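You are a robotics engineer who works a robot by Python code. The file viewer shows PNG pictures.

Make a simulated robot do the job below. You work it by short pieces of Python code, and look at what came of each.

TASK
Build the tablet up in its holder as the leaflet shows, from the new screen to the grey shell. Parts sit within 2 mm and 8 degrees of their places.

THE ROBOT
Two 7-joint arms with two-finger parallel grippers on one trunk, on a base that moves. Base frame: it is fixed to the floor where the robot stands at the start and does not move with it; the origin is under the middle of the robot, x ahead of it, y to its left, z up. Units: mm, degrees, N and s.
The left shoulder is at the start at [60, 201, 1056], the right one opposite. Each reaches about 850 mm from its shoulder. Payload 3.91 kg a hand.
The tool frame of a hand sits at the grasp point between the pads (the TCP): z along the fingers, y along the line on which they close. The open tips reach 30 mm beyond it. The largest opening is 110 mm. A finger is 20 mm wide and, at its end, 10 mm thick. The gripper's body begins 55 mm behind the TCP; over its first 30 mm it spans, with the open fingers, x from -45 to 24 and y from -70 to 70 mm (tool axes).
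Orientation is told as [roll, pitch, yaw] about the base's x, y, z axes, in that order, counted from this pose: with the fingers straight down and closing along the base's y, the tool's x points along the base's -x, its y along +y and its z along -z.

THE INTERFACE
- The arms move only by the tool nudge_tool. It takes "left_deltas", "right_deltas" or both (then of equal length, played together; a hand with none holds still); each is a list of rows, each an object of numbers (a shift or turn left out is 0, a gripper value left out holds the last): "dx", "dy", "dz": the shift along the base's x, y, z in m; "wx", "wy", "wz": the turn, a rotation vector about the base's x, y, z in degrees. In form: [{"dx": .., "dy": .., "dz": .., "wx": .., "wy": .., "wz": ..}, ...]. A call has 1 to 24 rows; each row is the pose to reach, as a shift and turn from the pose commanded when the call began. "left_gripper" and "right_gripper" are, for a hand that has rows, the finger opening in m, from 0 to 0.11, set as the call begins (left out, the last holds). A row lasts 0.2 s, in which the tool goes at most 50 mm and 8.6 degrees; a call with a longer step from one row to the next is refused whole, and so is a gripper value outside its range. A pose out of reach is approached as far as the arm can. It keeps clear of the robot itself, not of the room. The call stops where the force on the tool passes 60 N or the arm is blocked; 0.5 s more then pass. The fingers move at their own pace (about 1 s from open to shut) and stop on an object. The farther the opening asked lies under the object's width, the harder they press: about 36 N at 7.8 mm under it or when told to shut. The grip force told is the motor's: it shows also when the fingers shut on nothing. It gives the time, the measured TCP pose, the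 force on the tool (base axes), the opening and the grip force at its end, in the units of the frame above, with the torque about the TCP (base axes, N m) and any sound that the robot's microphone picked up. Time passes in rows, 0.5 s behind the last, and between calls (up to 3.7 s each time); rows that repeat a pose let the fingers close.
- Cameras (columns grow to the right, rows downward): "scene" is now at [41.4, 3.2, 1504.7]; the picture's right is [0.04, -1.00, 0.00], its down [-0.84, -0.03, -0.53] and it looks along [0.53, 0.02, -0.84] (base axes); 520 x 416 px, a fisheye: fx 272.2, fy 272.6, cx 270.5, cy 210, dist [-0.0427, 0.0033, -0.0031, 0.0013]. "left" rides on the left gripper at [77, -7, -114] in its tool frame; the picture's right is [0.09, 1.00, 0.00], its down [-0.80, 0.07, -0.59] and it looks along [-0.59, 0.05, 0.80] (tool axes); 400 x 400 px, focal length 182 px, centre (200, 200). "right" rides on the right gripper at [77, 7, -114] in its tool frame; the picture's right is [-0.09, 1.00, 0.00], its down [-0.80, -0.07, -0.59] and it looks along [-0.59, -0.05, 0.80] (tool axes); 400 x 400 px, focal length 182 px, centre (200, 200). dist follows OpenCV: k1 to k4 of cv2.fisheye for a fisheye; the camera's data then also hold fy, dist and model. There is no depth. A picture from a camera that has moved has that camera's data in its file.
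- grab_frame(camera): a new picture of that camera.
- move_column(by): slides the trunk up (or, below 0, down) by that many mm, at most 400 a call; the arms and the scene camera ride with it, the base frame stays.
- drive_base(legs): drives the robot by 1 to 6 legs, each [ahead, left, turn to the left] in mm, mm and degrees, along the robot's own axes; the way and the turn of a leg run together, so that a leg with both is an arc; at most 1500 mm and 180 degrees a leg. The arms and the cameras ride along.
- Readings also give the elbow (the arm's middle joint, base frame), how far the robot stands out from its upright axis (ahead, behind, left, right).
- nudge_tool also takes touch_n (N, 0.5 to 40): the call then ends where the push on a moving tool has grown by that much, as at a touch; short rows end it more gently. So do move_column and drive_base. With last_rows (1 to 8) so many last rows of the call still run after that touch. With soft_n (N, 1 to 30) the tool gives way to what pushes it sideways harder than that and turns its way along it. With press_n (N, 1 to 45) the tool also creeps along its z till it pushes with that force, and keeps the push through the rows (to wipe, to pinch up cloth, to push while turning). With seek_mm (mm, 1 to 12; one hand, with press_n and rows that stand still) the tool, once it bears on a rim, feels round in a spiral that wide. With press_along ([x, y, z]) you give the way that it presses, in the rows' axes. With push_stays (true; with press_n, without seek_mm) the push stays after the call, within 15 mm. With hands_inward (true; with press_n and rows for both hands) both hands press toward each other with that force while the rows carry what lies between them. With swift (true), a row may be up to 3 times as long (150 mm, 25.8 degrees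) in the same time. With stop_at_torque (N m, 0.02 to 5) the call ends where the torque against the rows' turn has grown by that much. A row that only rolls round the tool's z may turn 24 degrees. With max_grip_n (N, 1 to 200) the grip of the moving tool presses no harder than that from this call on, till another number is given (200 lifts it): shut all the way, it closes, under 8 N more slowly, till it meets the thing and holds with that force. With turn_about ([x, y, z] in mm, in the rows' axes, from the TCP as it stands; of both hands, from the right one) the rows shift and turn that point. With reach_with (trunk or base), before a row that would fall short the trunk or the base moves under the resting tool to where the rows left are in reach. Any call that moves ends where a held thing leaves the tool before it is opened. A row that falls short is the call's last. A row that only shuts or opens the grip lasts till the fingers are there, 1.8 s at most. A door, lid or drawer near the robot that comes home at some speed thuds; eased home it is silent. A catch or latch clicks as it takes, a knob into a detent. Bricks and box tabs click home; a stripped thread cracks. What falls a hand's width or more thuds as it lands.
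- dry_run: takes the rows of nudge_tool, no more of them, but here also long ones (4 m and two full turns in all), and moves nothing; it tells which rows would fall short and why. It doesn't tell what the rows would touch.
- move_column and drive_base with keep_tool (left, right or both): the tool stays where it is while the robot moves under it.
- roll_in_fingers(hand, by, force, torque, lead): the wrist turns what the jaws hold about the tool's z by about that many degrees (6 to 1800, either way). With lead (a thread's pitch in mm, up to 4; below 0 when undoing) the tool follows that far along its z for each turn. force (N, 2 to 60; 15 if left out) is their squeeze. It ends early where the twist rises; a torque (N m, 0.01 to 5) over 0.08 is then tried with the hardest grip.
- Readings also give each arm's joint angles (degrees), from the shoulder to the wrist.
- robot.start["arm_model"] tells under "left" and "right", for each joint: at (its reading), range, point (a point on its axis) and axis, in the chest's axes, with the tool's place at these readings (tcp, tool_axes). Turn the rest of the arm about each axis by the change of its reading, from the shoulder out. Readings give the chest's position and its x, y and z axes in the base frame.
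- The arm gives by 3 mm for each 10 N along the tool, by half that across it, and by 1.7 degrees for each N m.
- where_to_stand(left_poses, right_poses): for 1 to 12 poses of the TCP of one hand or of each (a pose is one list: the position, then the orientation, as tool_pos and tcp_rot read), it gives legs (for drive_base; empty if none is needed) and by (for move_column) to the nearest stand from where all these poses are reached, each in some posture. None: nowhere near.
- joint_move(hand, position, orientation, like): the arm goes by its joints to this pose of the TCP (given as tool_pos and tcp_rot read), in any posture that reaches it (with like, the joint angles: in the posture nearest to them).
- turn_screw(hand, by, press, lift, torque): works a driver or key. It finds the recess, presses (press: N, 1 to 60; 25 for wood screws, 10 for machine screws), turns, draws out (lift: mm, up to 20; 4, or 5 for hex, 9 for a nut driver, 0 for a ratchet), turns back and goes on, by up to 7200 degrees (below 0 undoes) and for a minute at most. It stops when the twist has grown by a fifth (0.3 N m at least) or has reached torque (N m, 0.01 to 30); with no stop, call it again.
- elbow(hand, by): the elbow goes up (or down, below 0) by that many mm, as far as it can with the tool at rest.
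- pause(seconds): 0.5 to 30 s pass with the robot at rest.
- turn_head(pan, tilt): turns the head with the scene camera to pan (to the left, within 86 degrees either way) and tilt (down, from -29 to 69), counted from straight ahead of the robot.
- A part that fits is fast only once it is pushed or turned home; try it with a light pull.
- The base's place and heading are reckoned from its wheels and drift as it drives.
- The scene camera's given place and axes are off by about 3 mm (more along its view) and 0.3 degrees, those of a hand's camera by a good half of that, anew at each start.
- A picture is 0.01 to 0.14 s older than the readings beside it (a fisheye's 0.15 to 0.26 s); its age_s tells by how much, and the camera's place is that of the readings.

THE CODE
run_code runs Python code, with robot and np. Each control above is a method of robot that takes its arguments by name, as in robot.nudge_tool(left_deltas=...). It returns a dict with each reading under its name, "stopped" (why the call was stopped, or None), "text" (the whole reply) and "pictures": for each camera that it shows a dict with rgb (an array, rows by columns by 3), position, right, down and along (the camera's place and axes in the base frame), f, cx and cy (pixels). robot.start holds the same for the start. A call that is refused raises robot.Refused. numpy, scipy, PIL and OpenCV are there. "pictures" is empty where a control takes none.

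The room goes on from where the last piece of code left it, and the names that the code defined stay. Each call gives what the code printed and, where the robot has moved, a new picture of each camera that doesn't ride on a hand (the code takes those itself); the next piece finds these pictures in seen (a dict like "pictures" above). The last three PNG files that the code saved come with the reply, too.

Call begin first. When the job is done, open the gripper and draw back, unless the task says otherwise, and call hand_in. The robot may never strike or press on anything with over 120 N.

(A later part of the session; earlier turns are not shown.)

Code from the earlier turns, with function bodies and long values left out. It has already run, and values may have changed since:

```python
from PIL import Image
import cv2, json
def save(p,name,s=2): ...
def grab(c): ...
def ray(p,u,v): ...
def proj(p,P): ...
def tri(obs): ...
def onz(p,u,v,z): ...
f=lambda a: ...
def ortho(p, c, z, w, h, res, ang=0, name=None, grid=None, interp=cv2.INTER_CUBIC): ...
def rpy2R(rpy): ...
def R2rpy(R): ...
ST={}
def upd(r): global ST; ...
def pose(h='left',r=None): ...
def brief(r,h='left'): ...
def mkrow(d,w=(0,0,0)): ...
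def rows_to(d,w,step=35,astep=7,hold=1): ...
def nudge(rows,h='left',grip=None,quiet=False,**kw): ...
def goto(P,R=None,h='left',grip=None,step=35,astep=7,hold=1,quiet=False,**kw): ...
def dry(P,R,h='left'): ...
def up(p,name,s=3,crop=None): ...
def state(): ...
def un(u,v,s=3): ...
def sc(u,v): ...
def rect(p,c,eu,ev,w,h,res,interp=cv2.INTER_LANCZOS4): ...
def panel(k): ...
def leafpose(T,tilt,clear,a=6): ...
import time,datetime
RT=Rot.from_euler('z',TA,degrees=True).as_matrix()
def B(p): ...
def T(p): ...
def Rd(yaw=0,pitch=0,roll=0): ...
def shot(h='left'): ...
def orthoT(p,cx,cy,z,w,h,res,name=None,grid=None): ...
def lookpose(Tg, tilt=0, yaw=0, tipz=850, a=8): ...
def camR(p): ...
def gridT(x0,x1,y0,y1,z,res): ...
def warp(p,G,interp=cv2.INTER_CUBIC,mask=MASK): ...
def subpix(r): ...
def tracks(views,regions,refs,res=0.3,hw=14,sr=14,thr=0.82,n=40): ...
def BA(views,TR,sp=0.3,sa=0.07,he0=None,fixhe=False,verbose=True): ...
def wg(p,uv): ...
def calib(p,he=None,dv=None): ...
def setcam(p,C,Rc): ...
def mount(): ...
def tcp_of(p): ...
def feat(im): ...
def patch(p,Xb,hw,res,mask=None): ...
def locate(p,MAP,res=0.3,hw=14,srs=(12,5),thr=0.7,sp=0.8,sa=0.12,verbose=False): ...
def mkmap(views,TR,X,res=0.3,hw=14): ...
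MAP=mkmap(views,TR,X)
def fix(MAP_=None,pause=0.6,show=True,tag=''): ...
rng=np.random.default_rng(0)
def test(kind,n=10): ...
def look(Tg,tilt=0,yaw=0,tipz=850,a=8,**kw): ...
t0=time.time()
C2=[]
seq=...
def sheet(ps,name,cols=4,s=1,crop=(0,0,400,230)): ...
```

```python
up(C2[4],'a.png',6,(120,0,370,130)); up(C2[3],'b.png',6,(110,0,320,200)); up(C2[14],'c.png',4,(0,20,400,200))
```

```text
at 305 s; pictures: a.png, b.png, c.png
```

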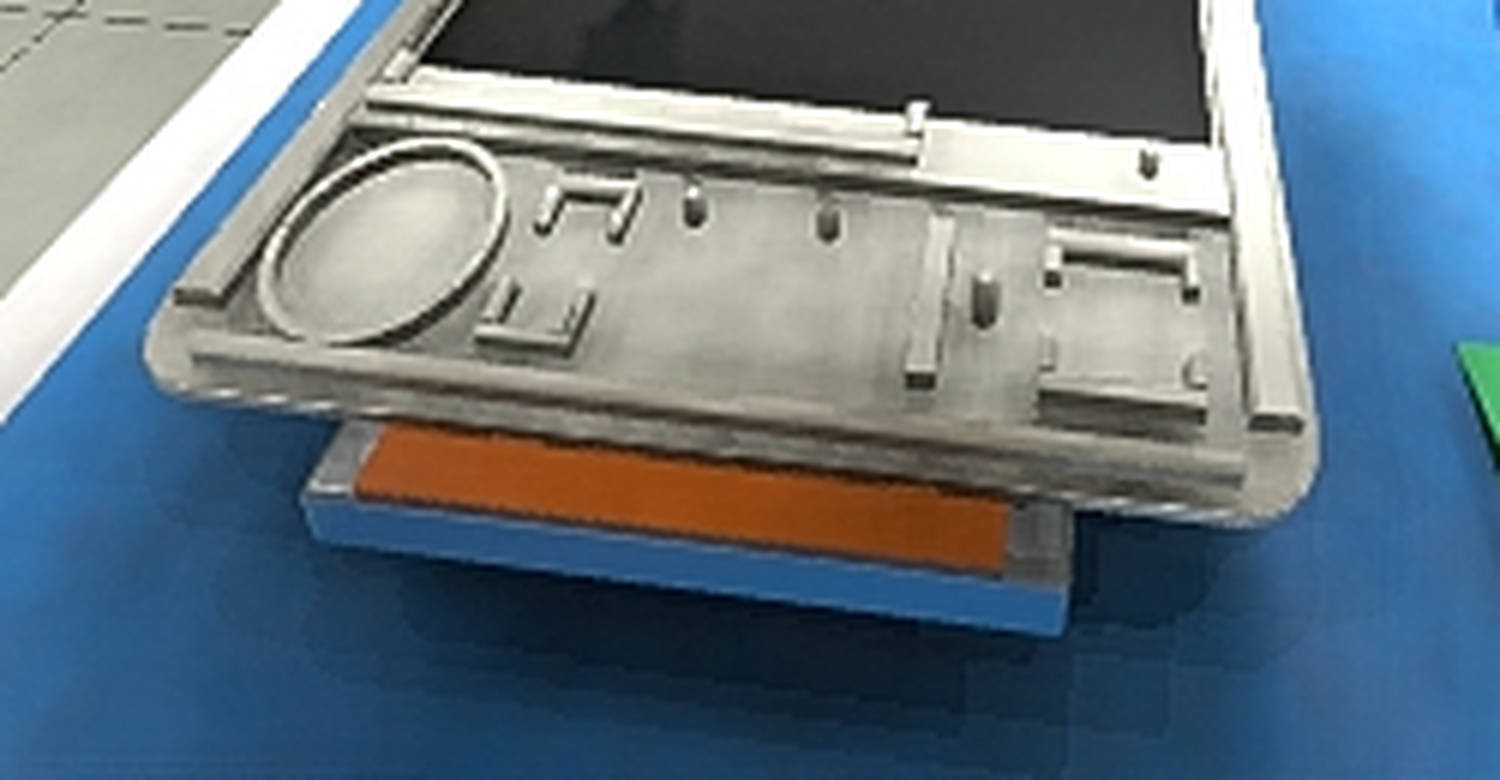

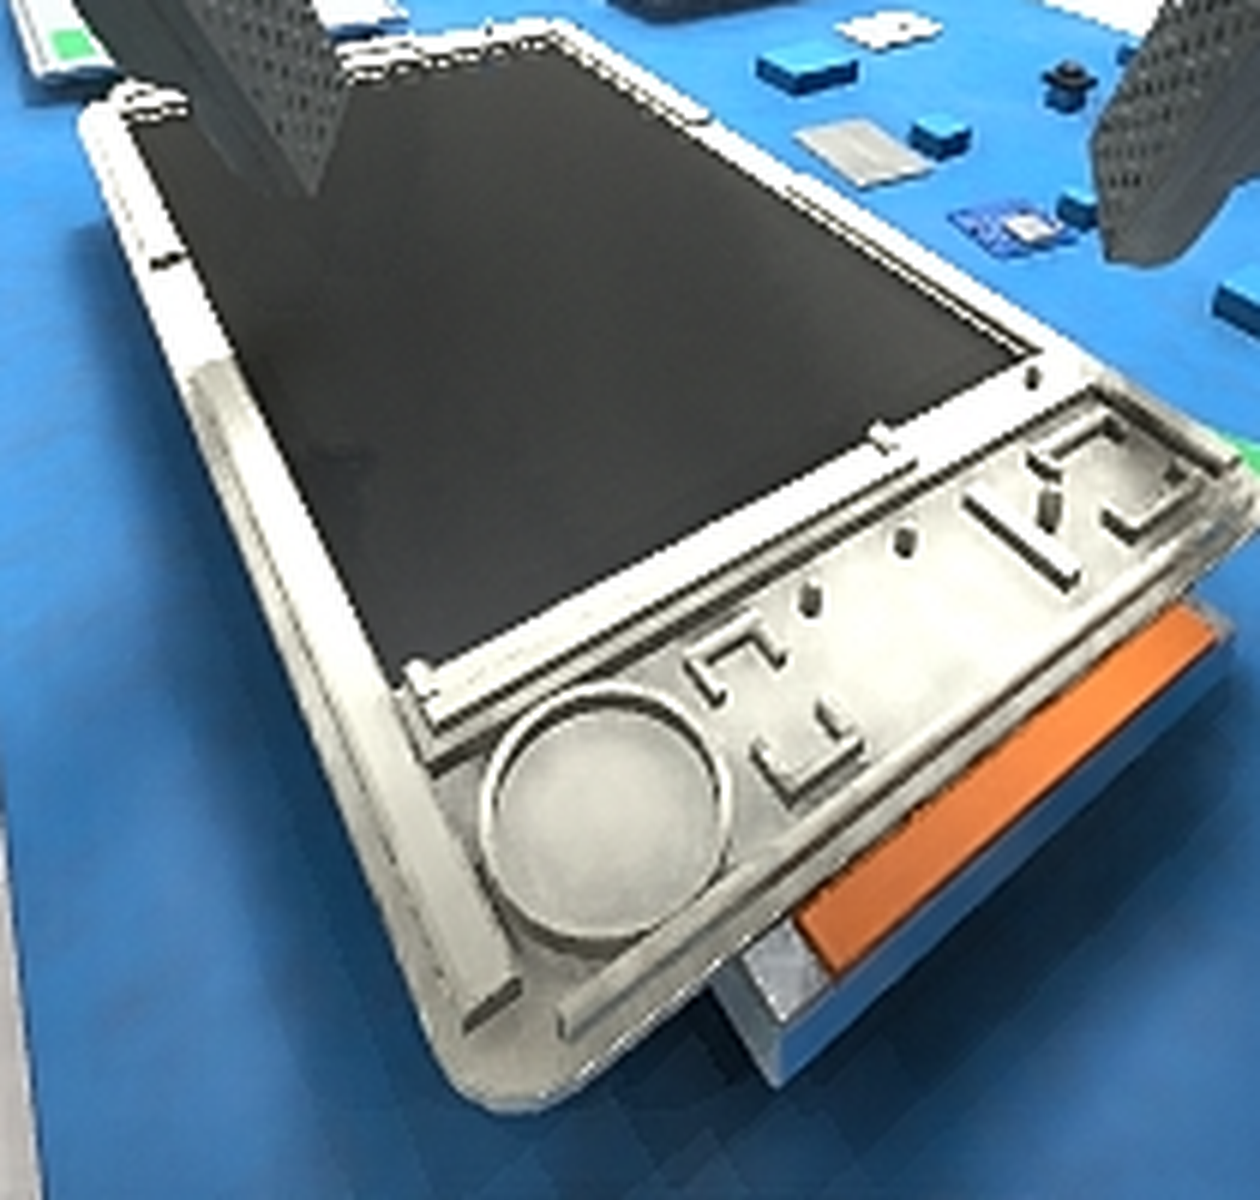

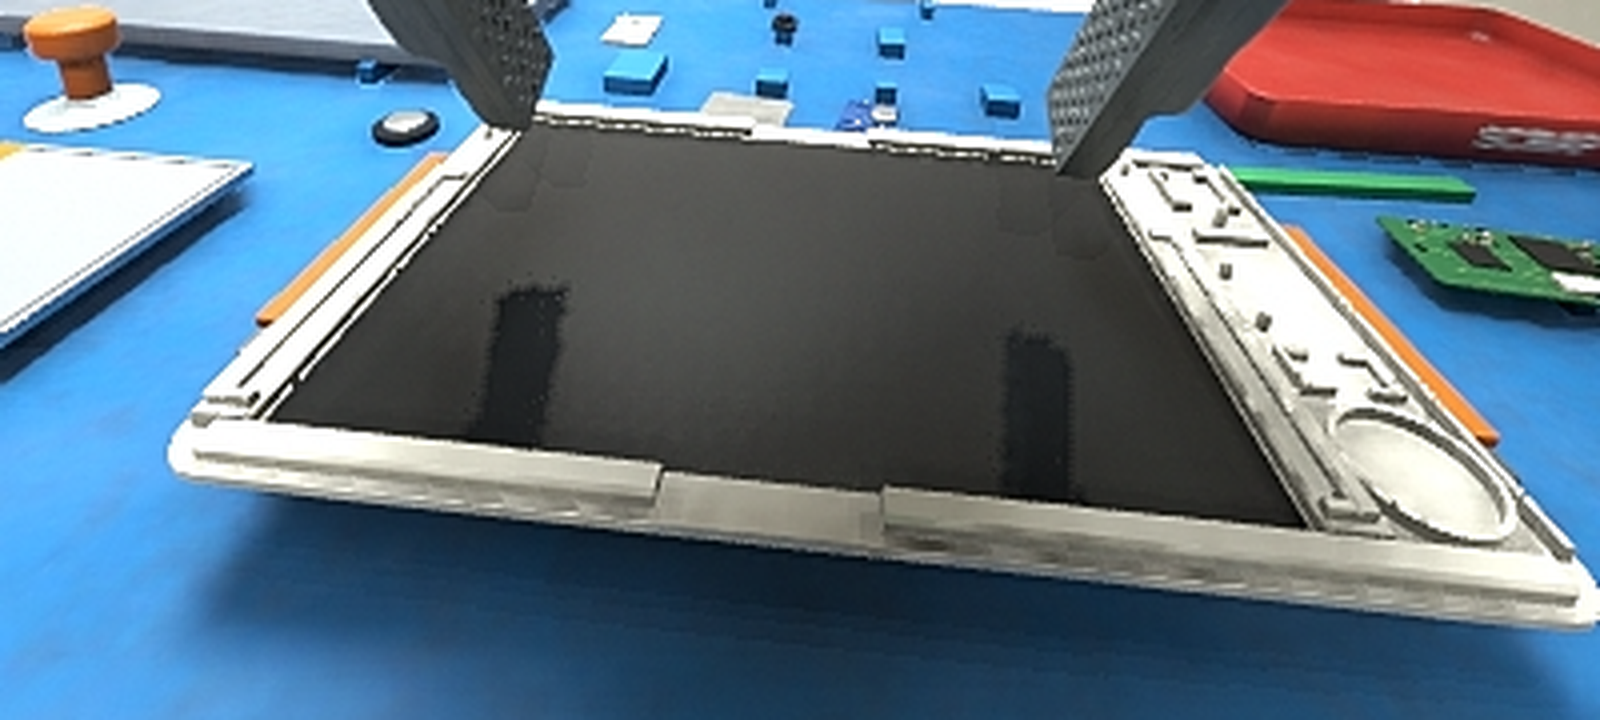

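```python
up(C2[16],'a.png',8,(110,50,300,180)); up(C2[8],'b.png',7,(100,0,300,160)); up(C2[18],'c.png',6,(0,0,280,130))
```

```text
at 305 s; pictures: a.png, b.png, c.png
```

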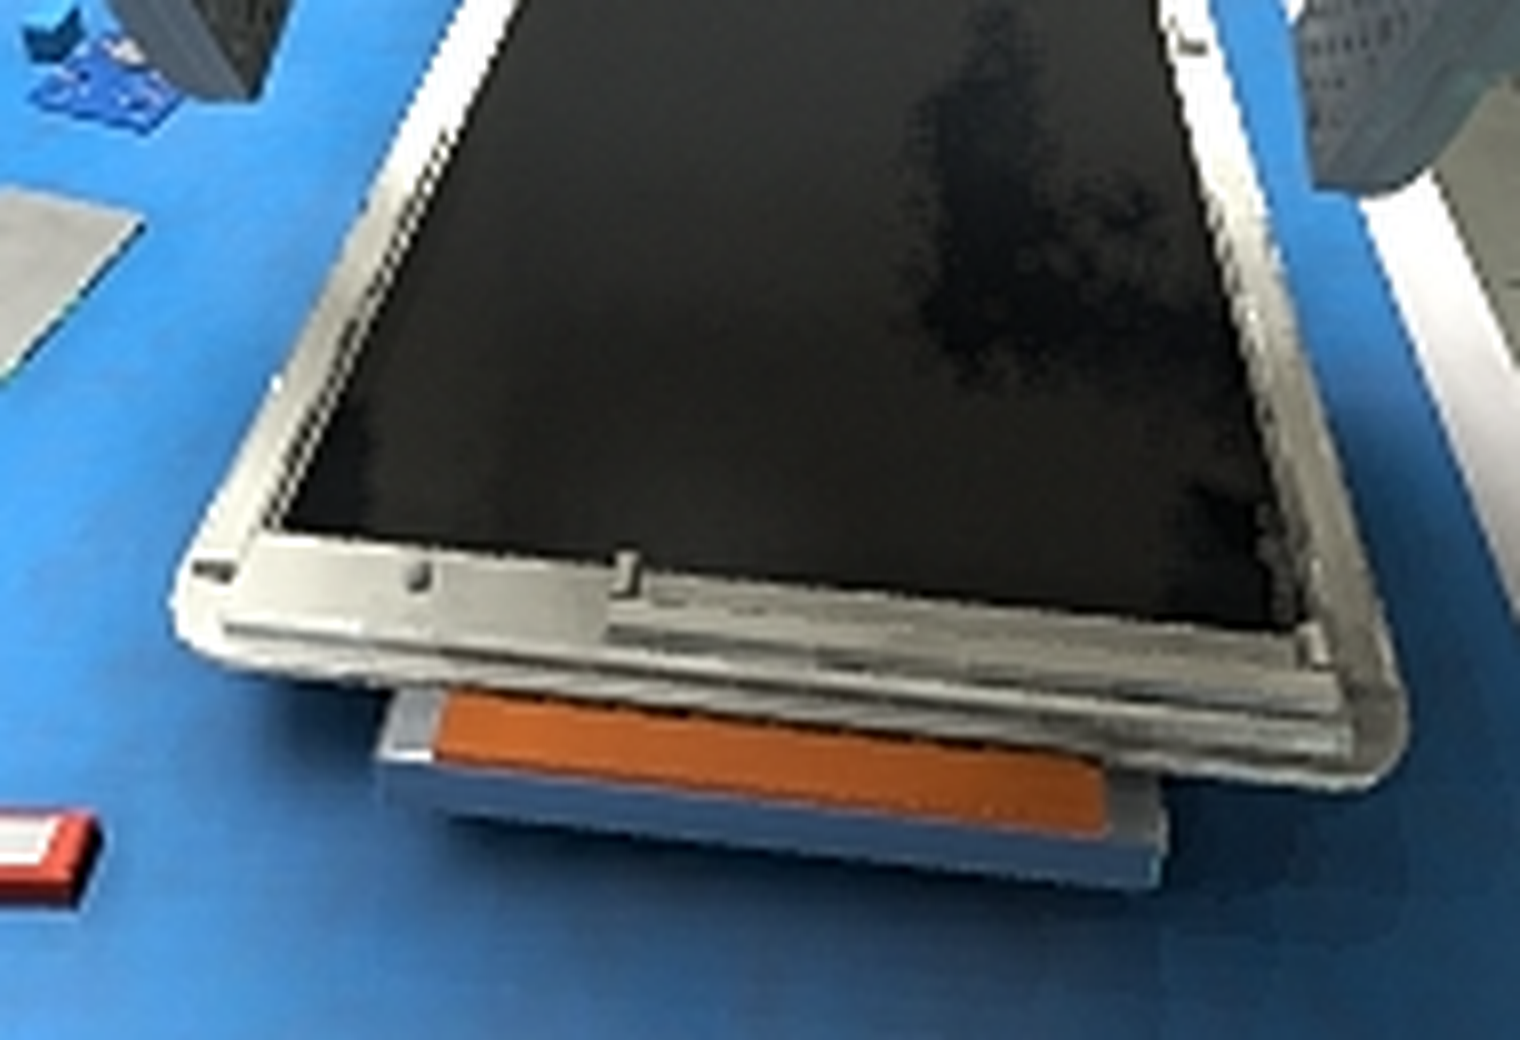

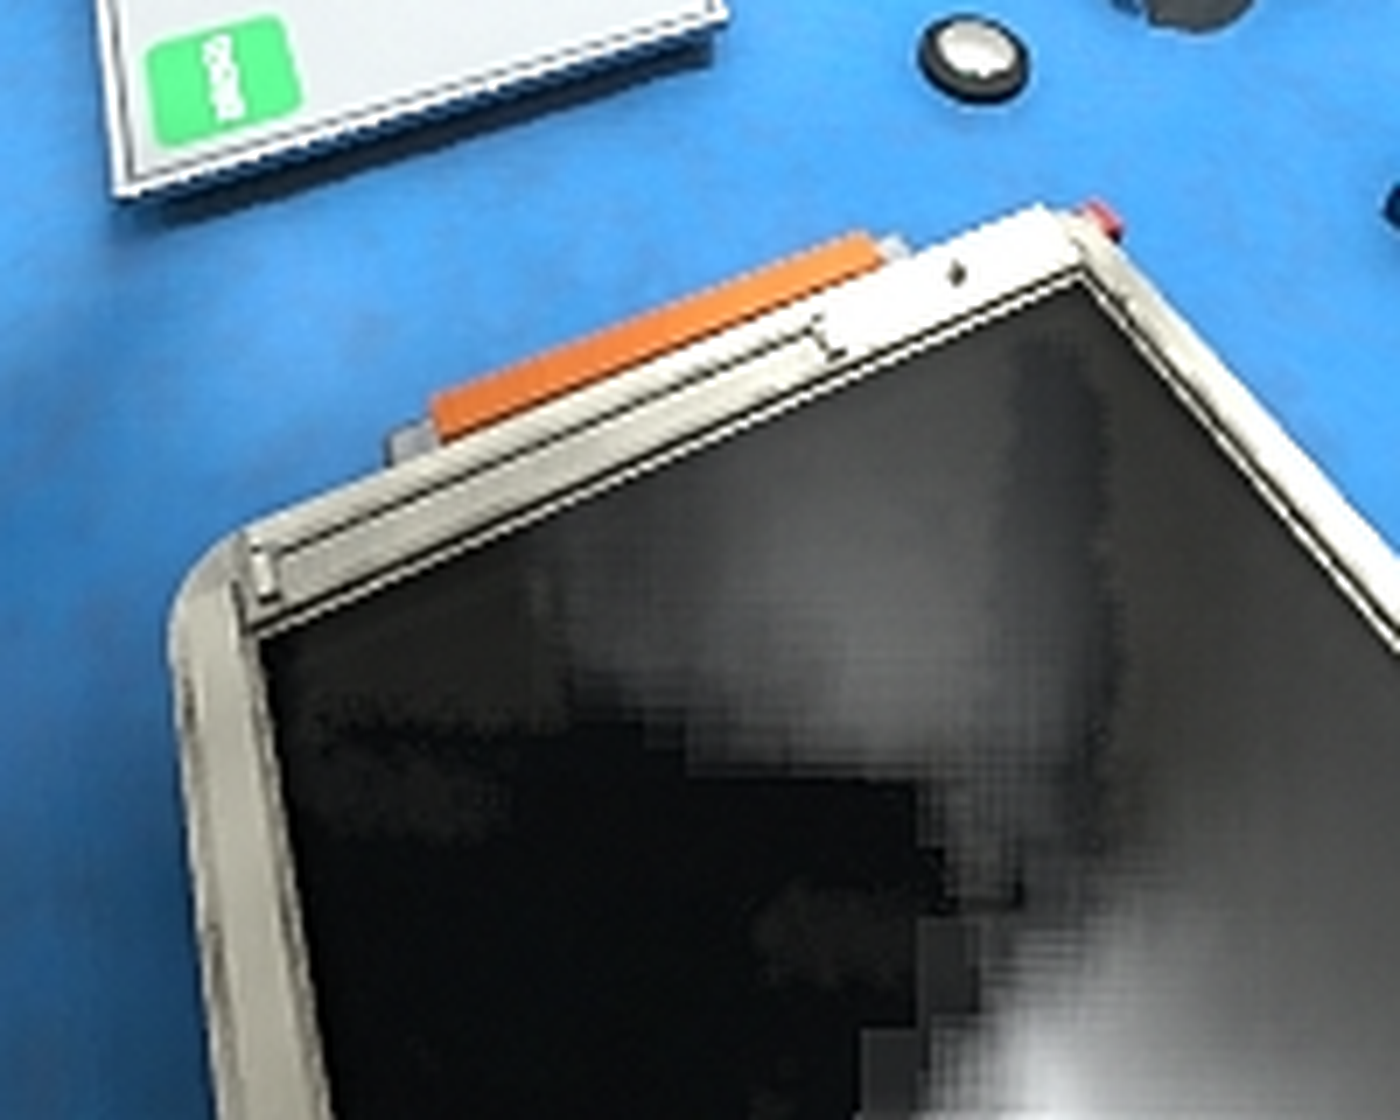

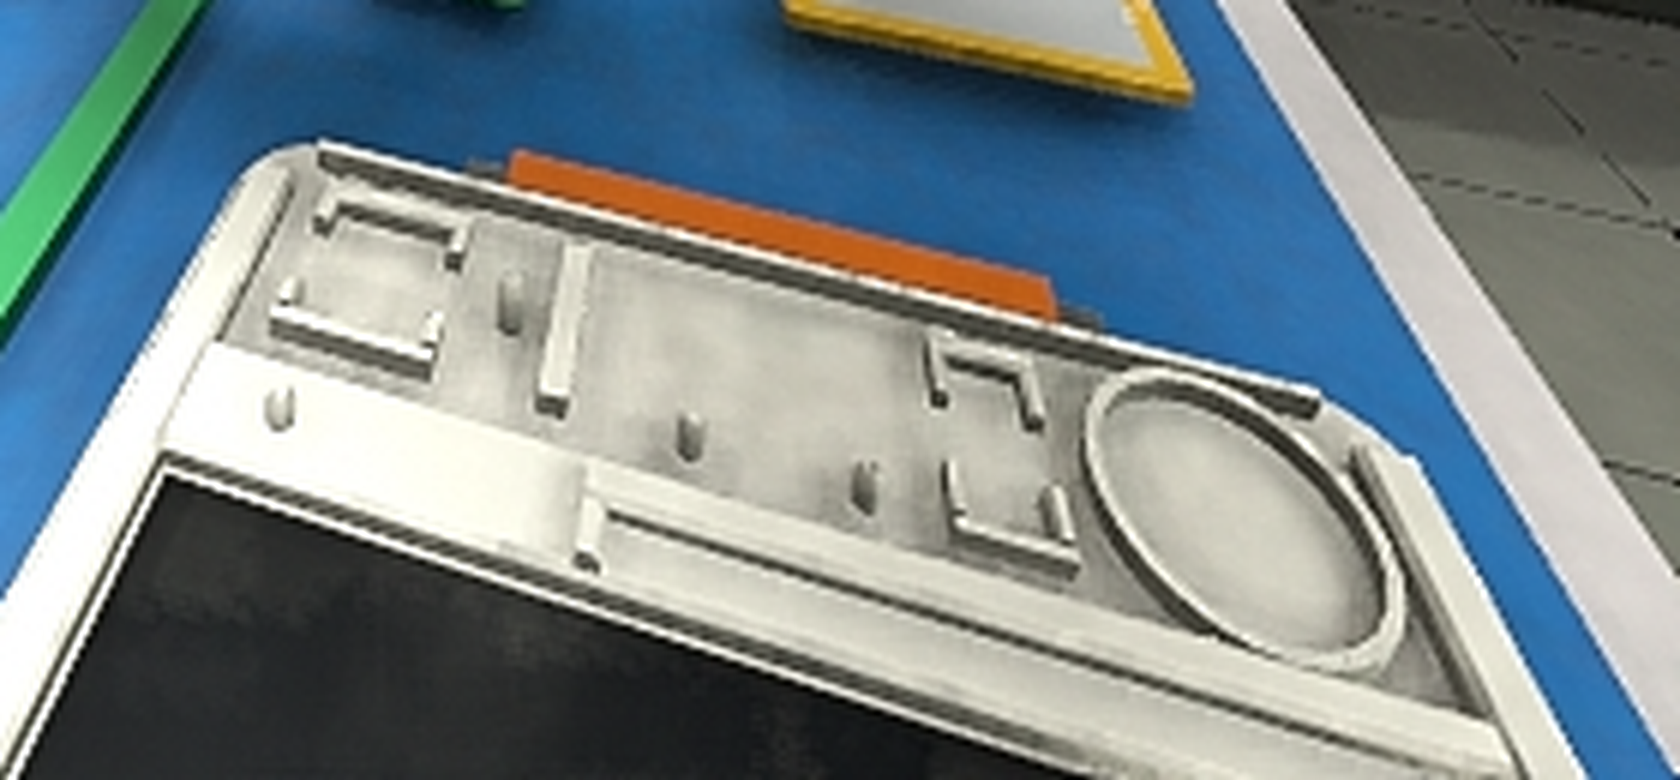

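```python
goto(B([580,-180,920]),Rd()); print(ST['left_joint angles'])
```

```text
t=307 pos [605.0, -6.2, 920.1] rot [0.1, 0.2, 16.6] F [0.1, -0.6, 0.0] T [0.0, -0.02, 0.01] open 109.7 grip 0.1 stop=None left joints allow a turn about the tool's z of: [240.0, -190.0]
[-20.3, 45.3, 6.0, 92.9, -27.9, 54.4, 43.9]
at 307 s; pictures: scene
```

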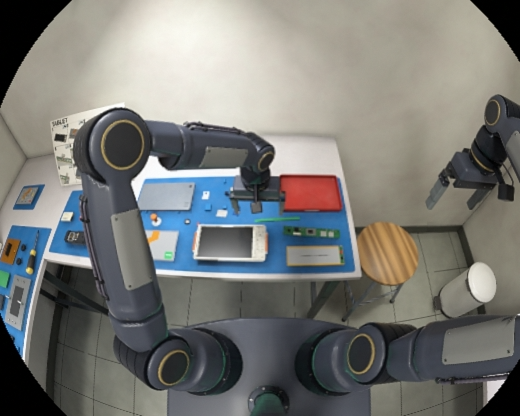

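```python
C3=[]
seq=[([465,-325,812],0,0,850,6),([465,-325,812],28,0,850,6),([465,-280,812],25,70,850,6),([545,-270,812],30,0,850,4),([545,-370,812],30,0,850,4),([545,-320,812],0,0,850,6),([465,-370,812],0,-45,850,6),
     ([612,-85,806],0,0,845,5),([612,-85,806],28,0,845,4),([612,-85,806],25,70,852,4),([670,-30,808],0,60,845,5),([680,-20,808],28,0,842,4),([675,-20,808],0,0,842,5),([660,-50,808],0,-50,845,5),
     ([580,35,808],0,-45,858,5),([580,35,808],0,0,858,5),([580,35,808],25,0,858,4),([585,35,808],0,60,858,5)]
for tg,ti,ya,tz,a in seq:
    C3.append(look(tg,ti,ya,tz,a)); print(ti,ya,T(ST['left_tool_pos']).round(1),ST['left_joint angles'],ST['left_wrist_force'])
sheet(C3,'a.png')
```

```text
0 0 [ 523.2 -317.6  878. ] [-35.7, 58.9, 7.4, 87.0, -27.9, 51.5, 61.1] [0.1, -0.7, -0.6]
28 0 [ 497.4 -318.4  883.2] [-66.3, 56.1, -17.8, 107.0, -49.0, 25.5, 96.7] [0.4, 0.4, 0.4]
25 70 [ 469.  -245.2  881.9] [-66.2, 59.6, -23.0, 99.8, -18.6, 53.3, 132.7] [0.1, -0.1, 0.0]
30 0 [ 581.9 -264.4  880.3] [-54.8, 56.2, -21.6, 103.4, -53.7, 20.3, 88.9] [-0.5, 0.0, -0.8]
30 0 [ 584.6 -361.7  877.9] [-56.5, 64.6, -13.7, 87.0, -46.3, 32.3, 86.0] [0.2, 0.5, 1.0]
0 0 [ 599.4 -313.1  882.2] [-30.0, 64.5, 9.0, 71.6, -28.7, 59.6, 52.8] [0.3, 0.2, 0.3]
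0 -45 [ 511.  -405.5  879.6] [-37.9, 69.1, 18.6, 72.6, -35.7, 60.6, 25.5] [0.1, -0.7, 0.8]
0 0 [673.3 -77.5 874.4] [-5.1, 53.6, 6.2, 77.3, -30.3, 56.6, 27.3] [-1.0, 0.5, -0.3]
28 0 [649.  -77.9 878.6] [-27.8, 45.2, -22.5, 106.7, -54.6, 10.8, 61.9] [-1.1, -0.2, -0.2]
25 70 [617.3 -51.4 883.2] [-40.4, 54.5, -34.2, 96.3, -25.8, 42.0, 106.3] [-0.9, -0.1, -0.6]
0 60 [697.   27.6 875.2] [-4.9, 52.9, -12.7, 71.4, -12.1, 56.1, 63.7] [0.5, -0.5, -0.3]
28 0 [719.1 -12.2 873.3] [-8.9, 47.6, -11.8, 92.0, -38.4, 16.6, 32.9] [-0.6, 0.2, 0.5]
0 0 [737.2 -13.5 871.9] [-0.3, 60.2, 2.8, 58.9, -25.5, 63.9, 13.6] [-0.2, -0.3, -0.4]
0 -50 [705.1 -93.1 875.7] [-2.9, 59.3, 13.1, 67.3, -35.4, 63.0, -21.2] [-0.6, 0.5, 0.1]
0 -45 [627.1  -3.6 886.7] [6.1, 43.0, 11.0, 91.2, -35.4, 52.5, -20.3] [-0.4, -0.3, -0.7]
0 0 [640.1  44.8 888.3] [5.5, 42.6, 2.0, 86.8, -27.3, 52.5, 13.3] [1.0, -0.2, 0.2]
25 0 [614.2  41.7 887.2] [-6.5, 32.7, -15.7, 113.0, -44.7, 10.8, 33.1] [-0.3, 0.2, 0.0]
0 60 [607.8  90.6 889.3] [-0.9, 38.0, -15.6, 92.8, -13.9, 47.0, 57.7] [0.1, -0.6, -0.2]
at 361 s; pictures: scene, a.png
```

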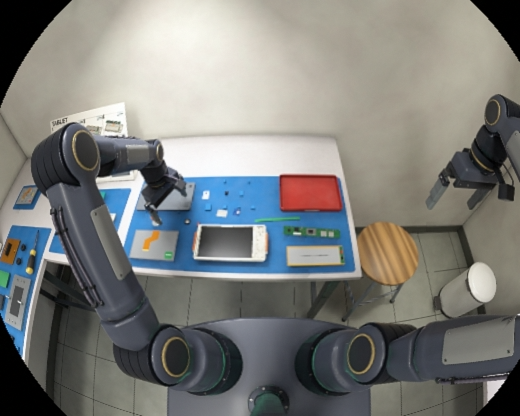

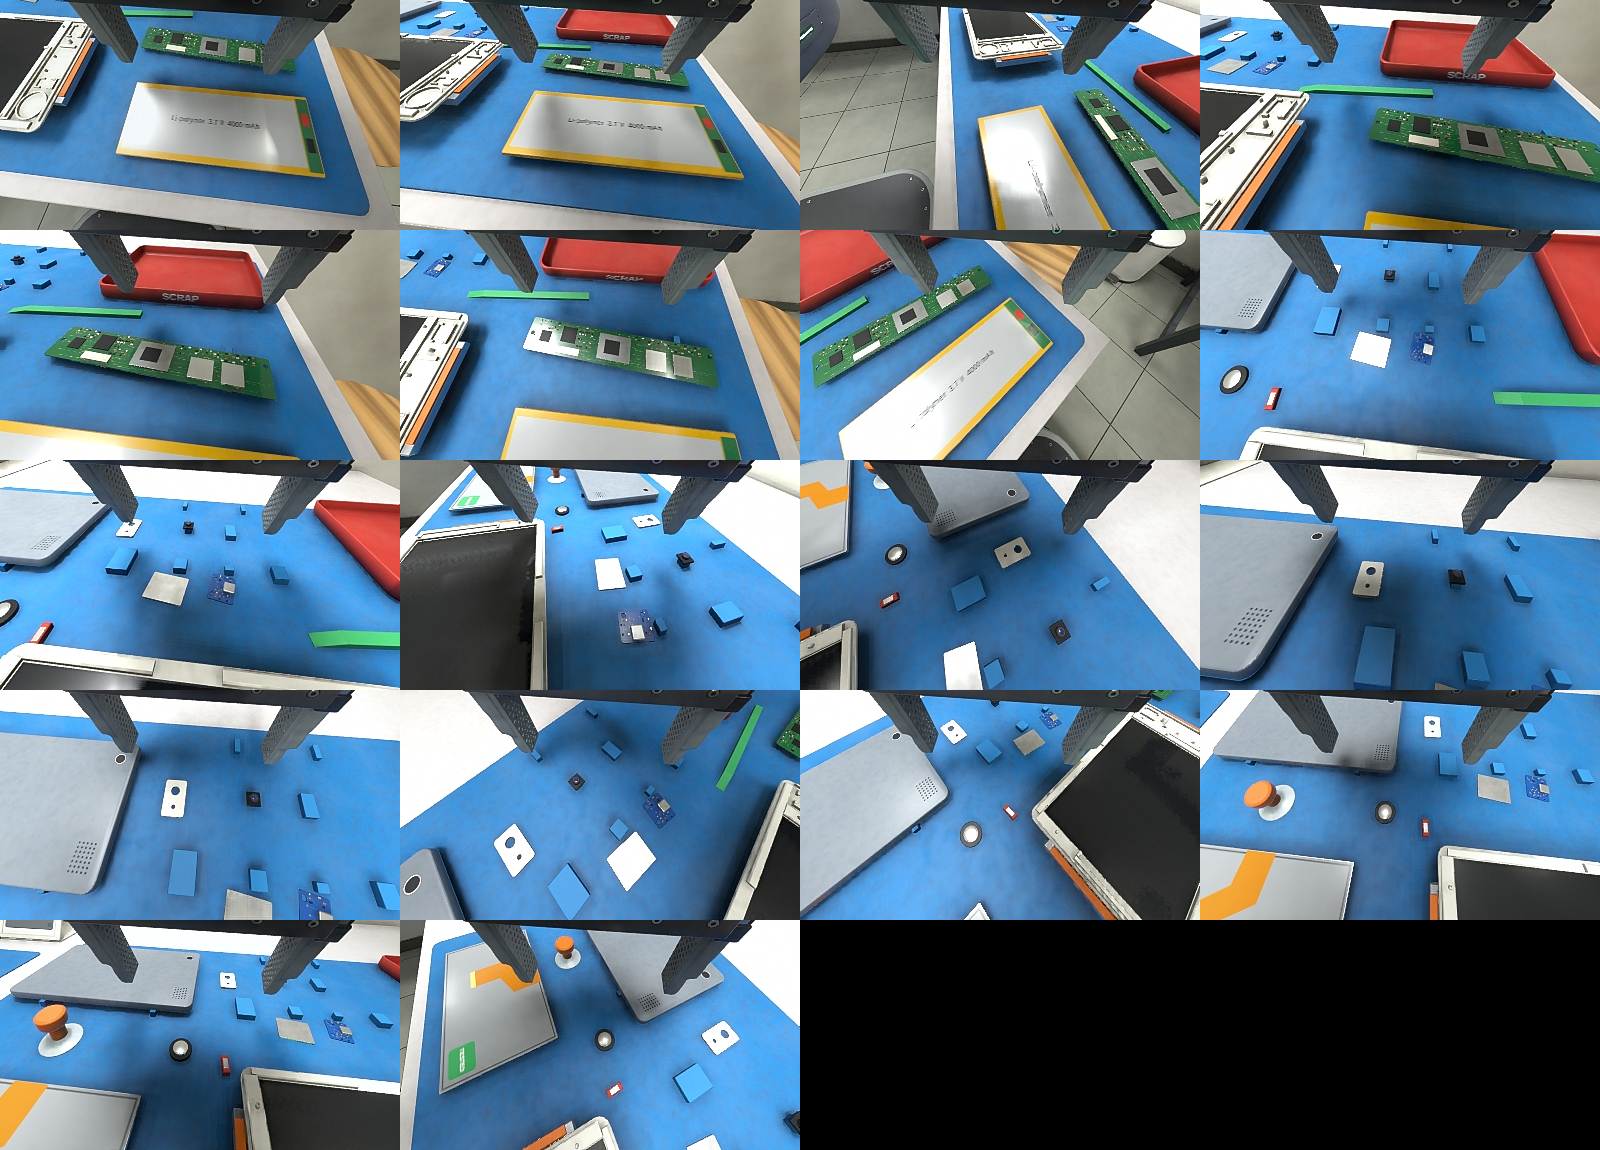

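```python
seq=[([660,70,815],0,0,870,5),([670,150,815],0,0,875,8),([660,150,815],25,0,875,6),([660,230,815],0,0,875,6),([490,160,812],0,0,875,8),([490,160,812],25,0,872,6),([490,200,812],0,60,875,8),([490,120,812],0,-50,875,8),([470,120,812],0,0,858,5)]
for tg,ti,ya,tz,a in seq:
    C3.append(look(tg,ti,ya,tz,a)); print(ti,ya,T(ST['left_tool_pos']).round(1),ST['left_joint angles'],ST['left_wrist_force'])
sheet(C3[18:],'a.png',3)
up(C3[8],'b.png',8,(90,60,290,190)); up(C3[9],'c.png',8,(50,20,250,190))
```

```text
0 0 [719.4  78.2 901.8] [6.9, 52.3, 1.4, 62.5, -23.3, 64.8, 3.8] [-0.1, 0.2, 0.5]
0 0 [720.3 158.7 903.8] [14.3, 52.9, 1.4, 55.5, -22.2, 68.2, -5.9] [-0.4, -0.6, 0.6]
25 0 [680.1 154.5 906.8] [18.4, 35.3, 0.9, 91.6, -25.2, 25.0, -2.0] [1.1, -0.1, 0.9]
0 0 [713.7 237.3 903.9] [22.0, 54.6, 2.2, 47.1, -21.3, 71.9, -15.6] [-1.4, 0.5, 0.3]
0 0 [538.3 167.  905. ] [21.7, 26.1, 0.6, 102.2, -25.9, 47.0, -4.6] [-0.4, 0.4, 0.3]
25 0 [511.  167.  902.7] [32.7, 15.6, 2.8, 123.5, -24.6, 10.3, -11.6] [-0.7, 0.6, -0.1]
0 60 [507.9 245.2 907.8] [19.5, 24.7, -16.8, 99.0, -13.1, 46.4, 33.6] [0.1, 0.1, 0.9]
0 -50 [526.9  86.  903.7] [15.5, 25.5, 6.0, 110.5, -32.3, 44.9, -36.8] [-0.9, -0.1, 0.2]
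0 0 [531.5 129.7 887.5] [14.8, 27.6, -3.4, 107.0, -26.4, 42.5, 1.1] [-0.2, 0.8, -0.9]
at 389 s; pictures: scene, a.png, b.png, c.png
```

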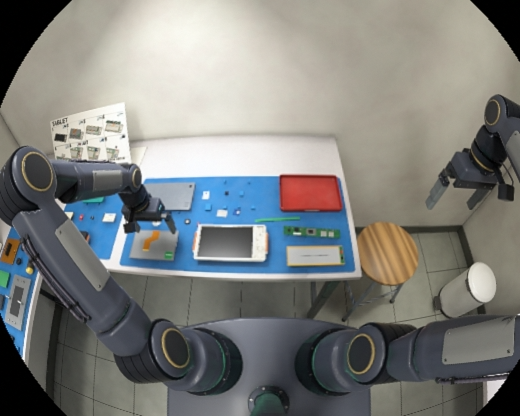

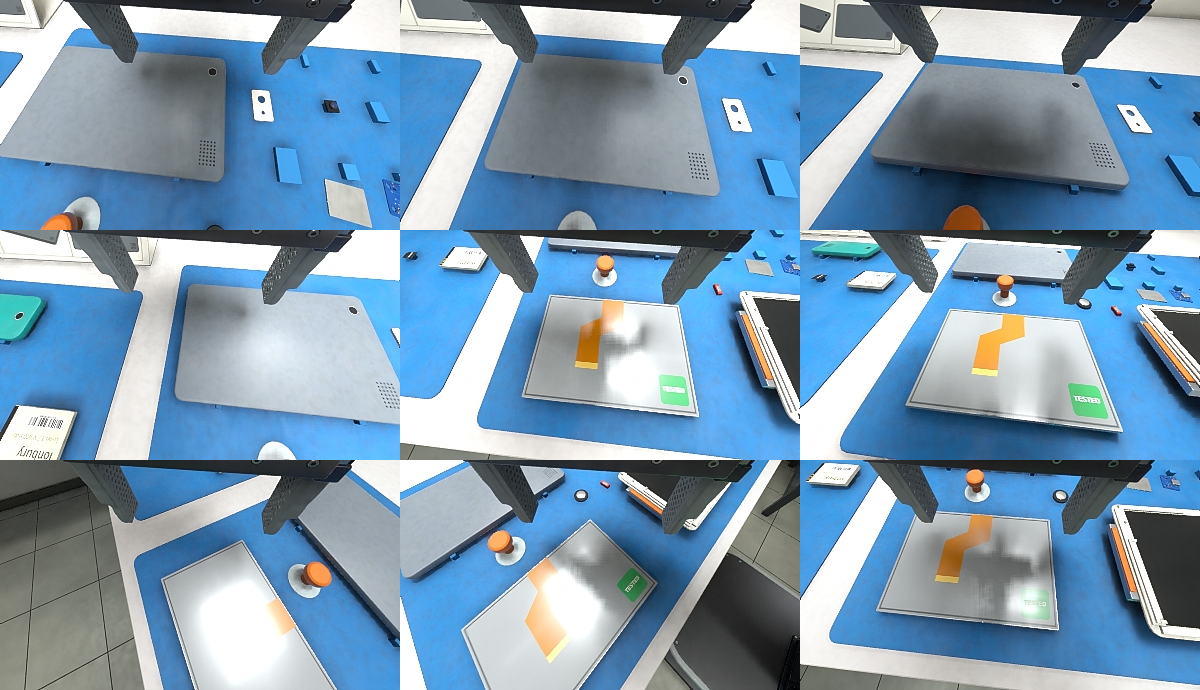

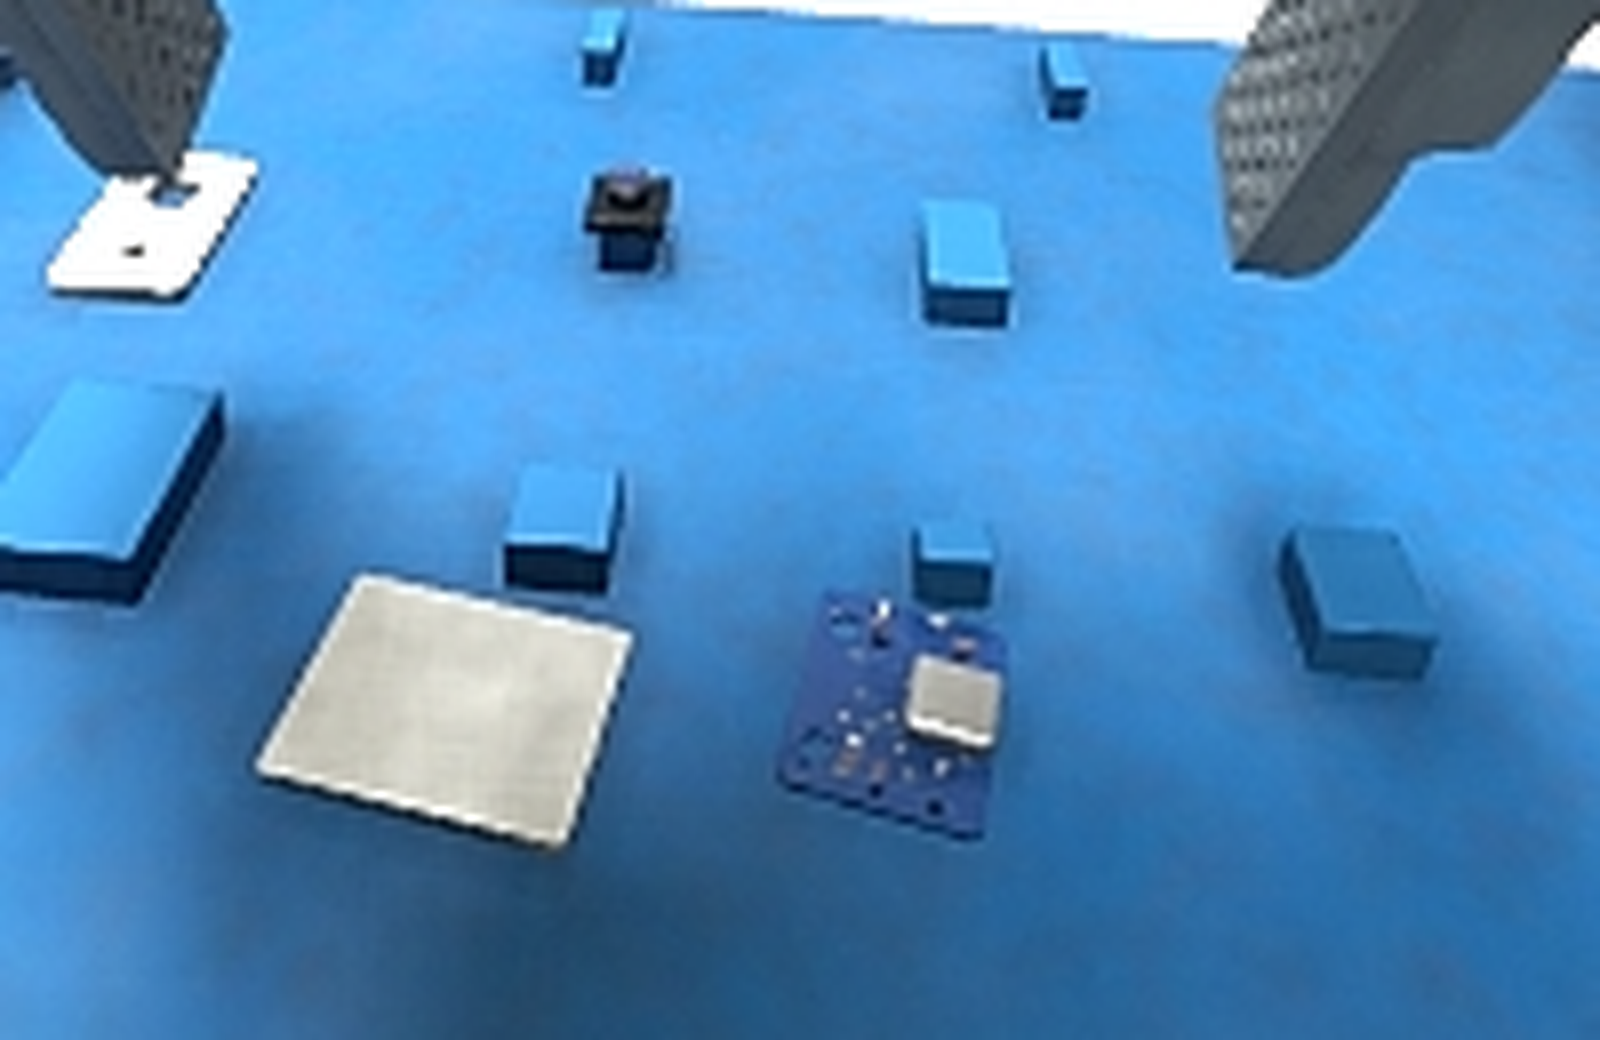

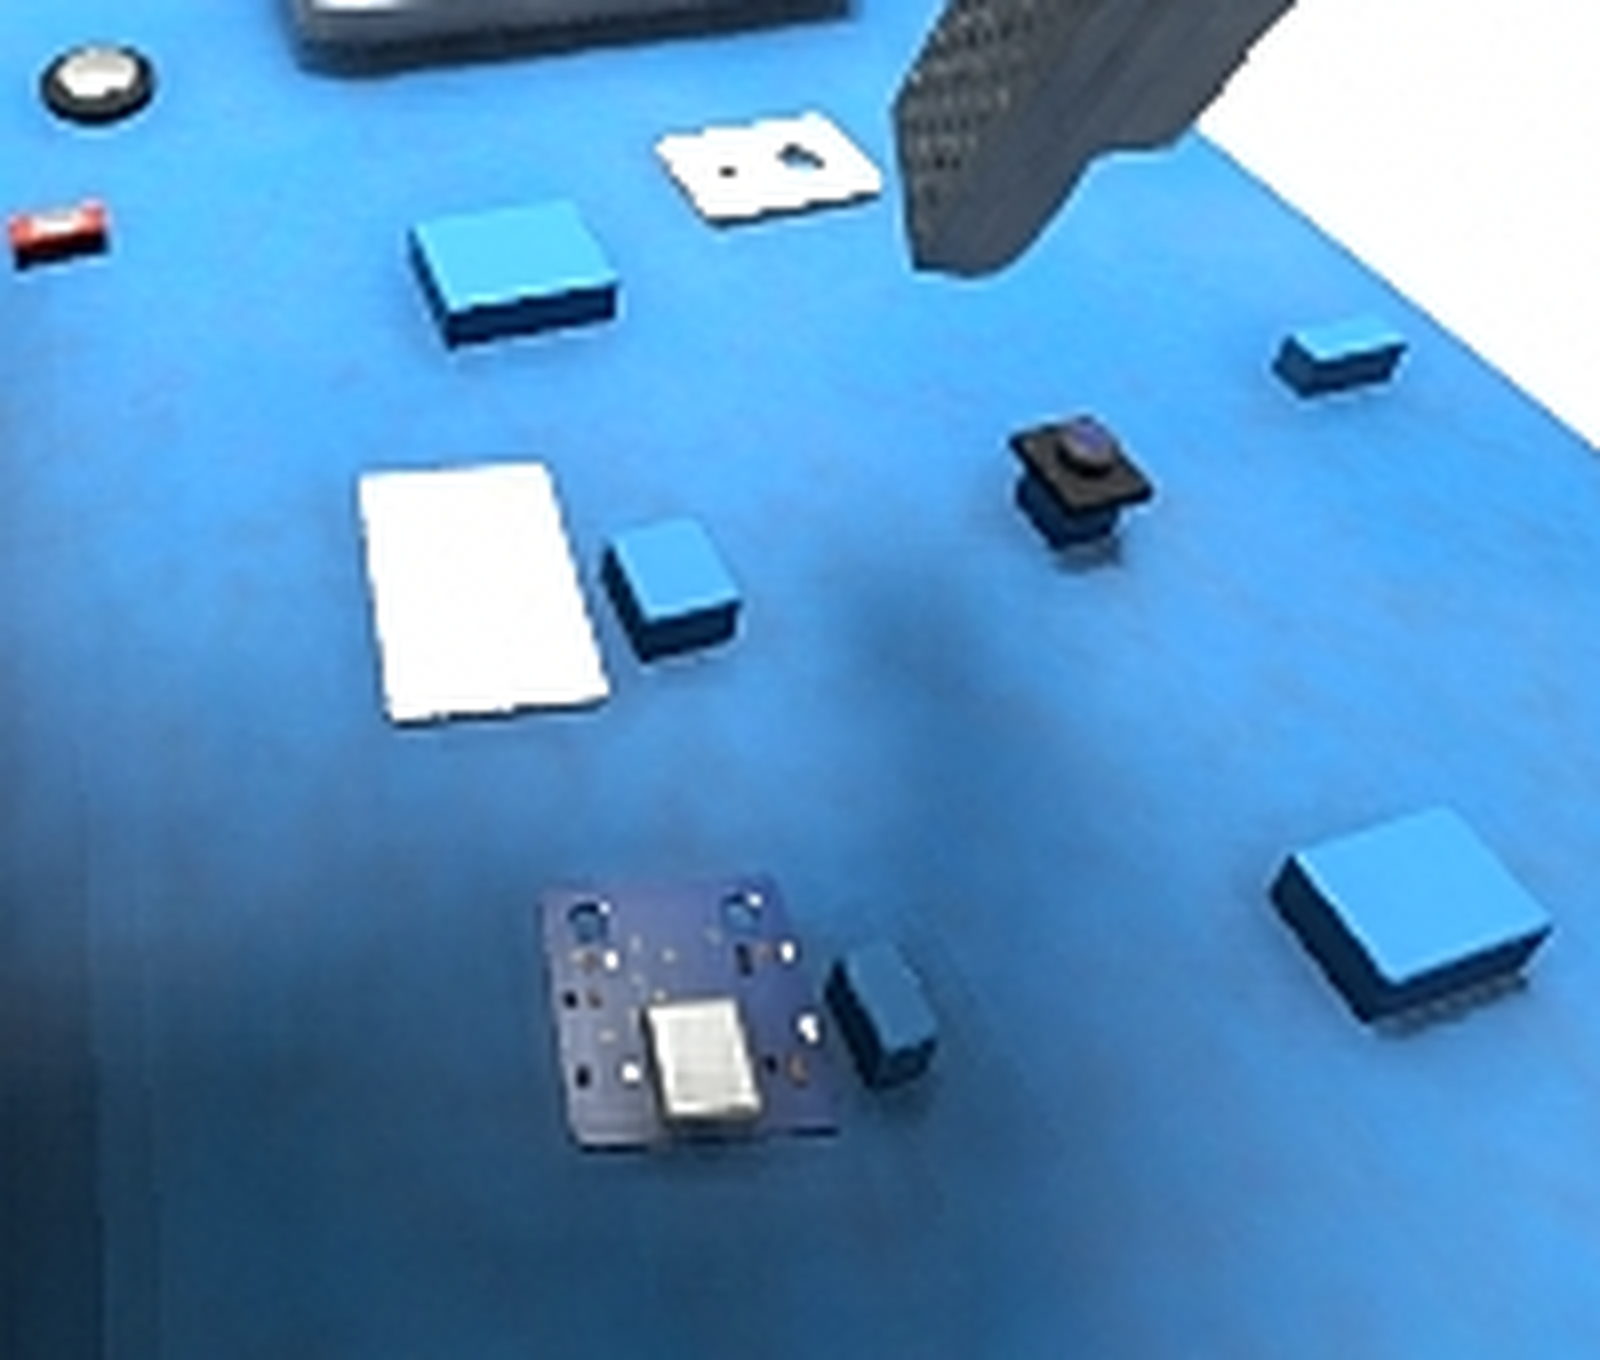

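```python
G=gridT(560,720,-150,70,805,0.4)
ims=[]
for k in (7,12,10,13,15,11):
    im,m=warp(C3[k],G); a=np.log(im.astype(np.float32).mean(2)+5); h=cv2.GaussianBlur(a,(0,0),2)-cv2.GaussianBlur(a,(0,0),8)
    ims.append(np.clip(128+h*4000,0,255).astype(np.uint8)*m)
Image.fromarray(np.vstack([np.hstack(ims[:3]),np.hstack(ims[3:])])).save('a.png')
```

```text
at 389 s; pictures: a.png
```

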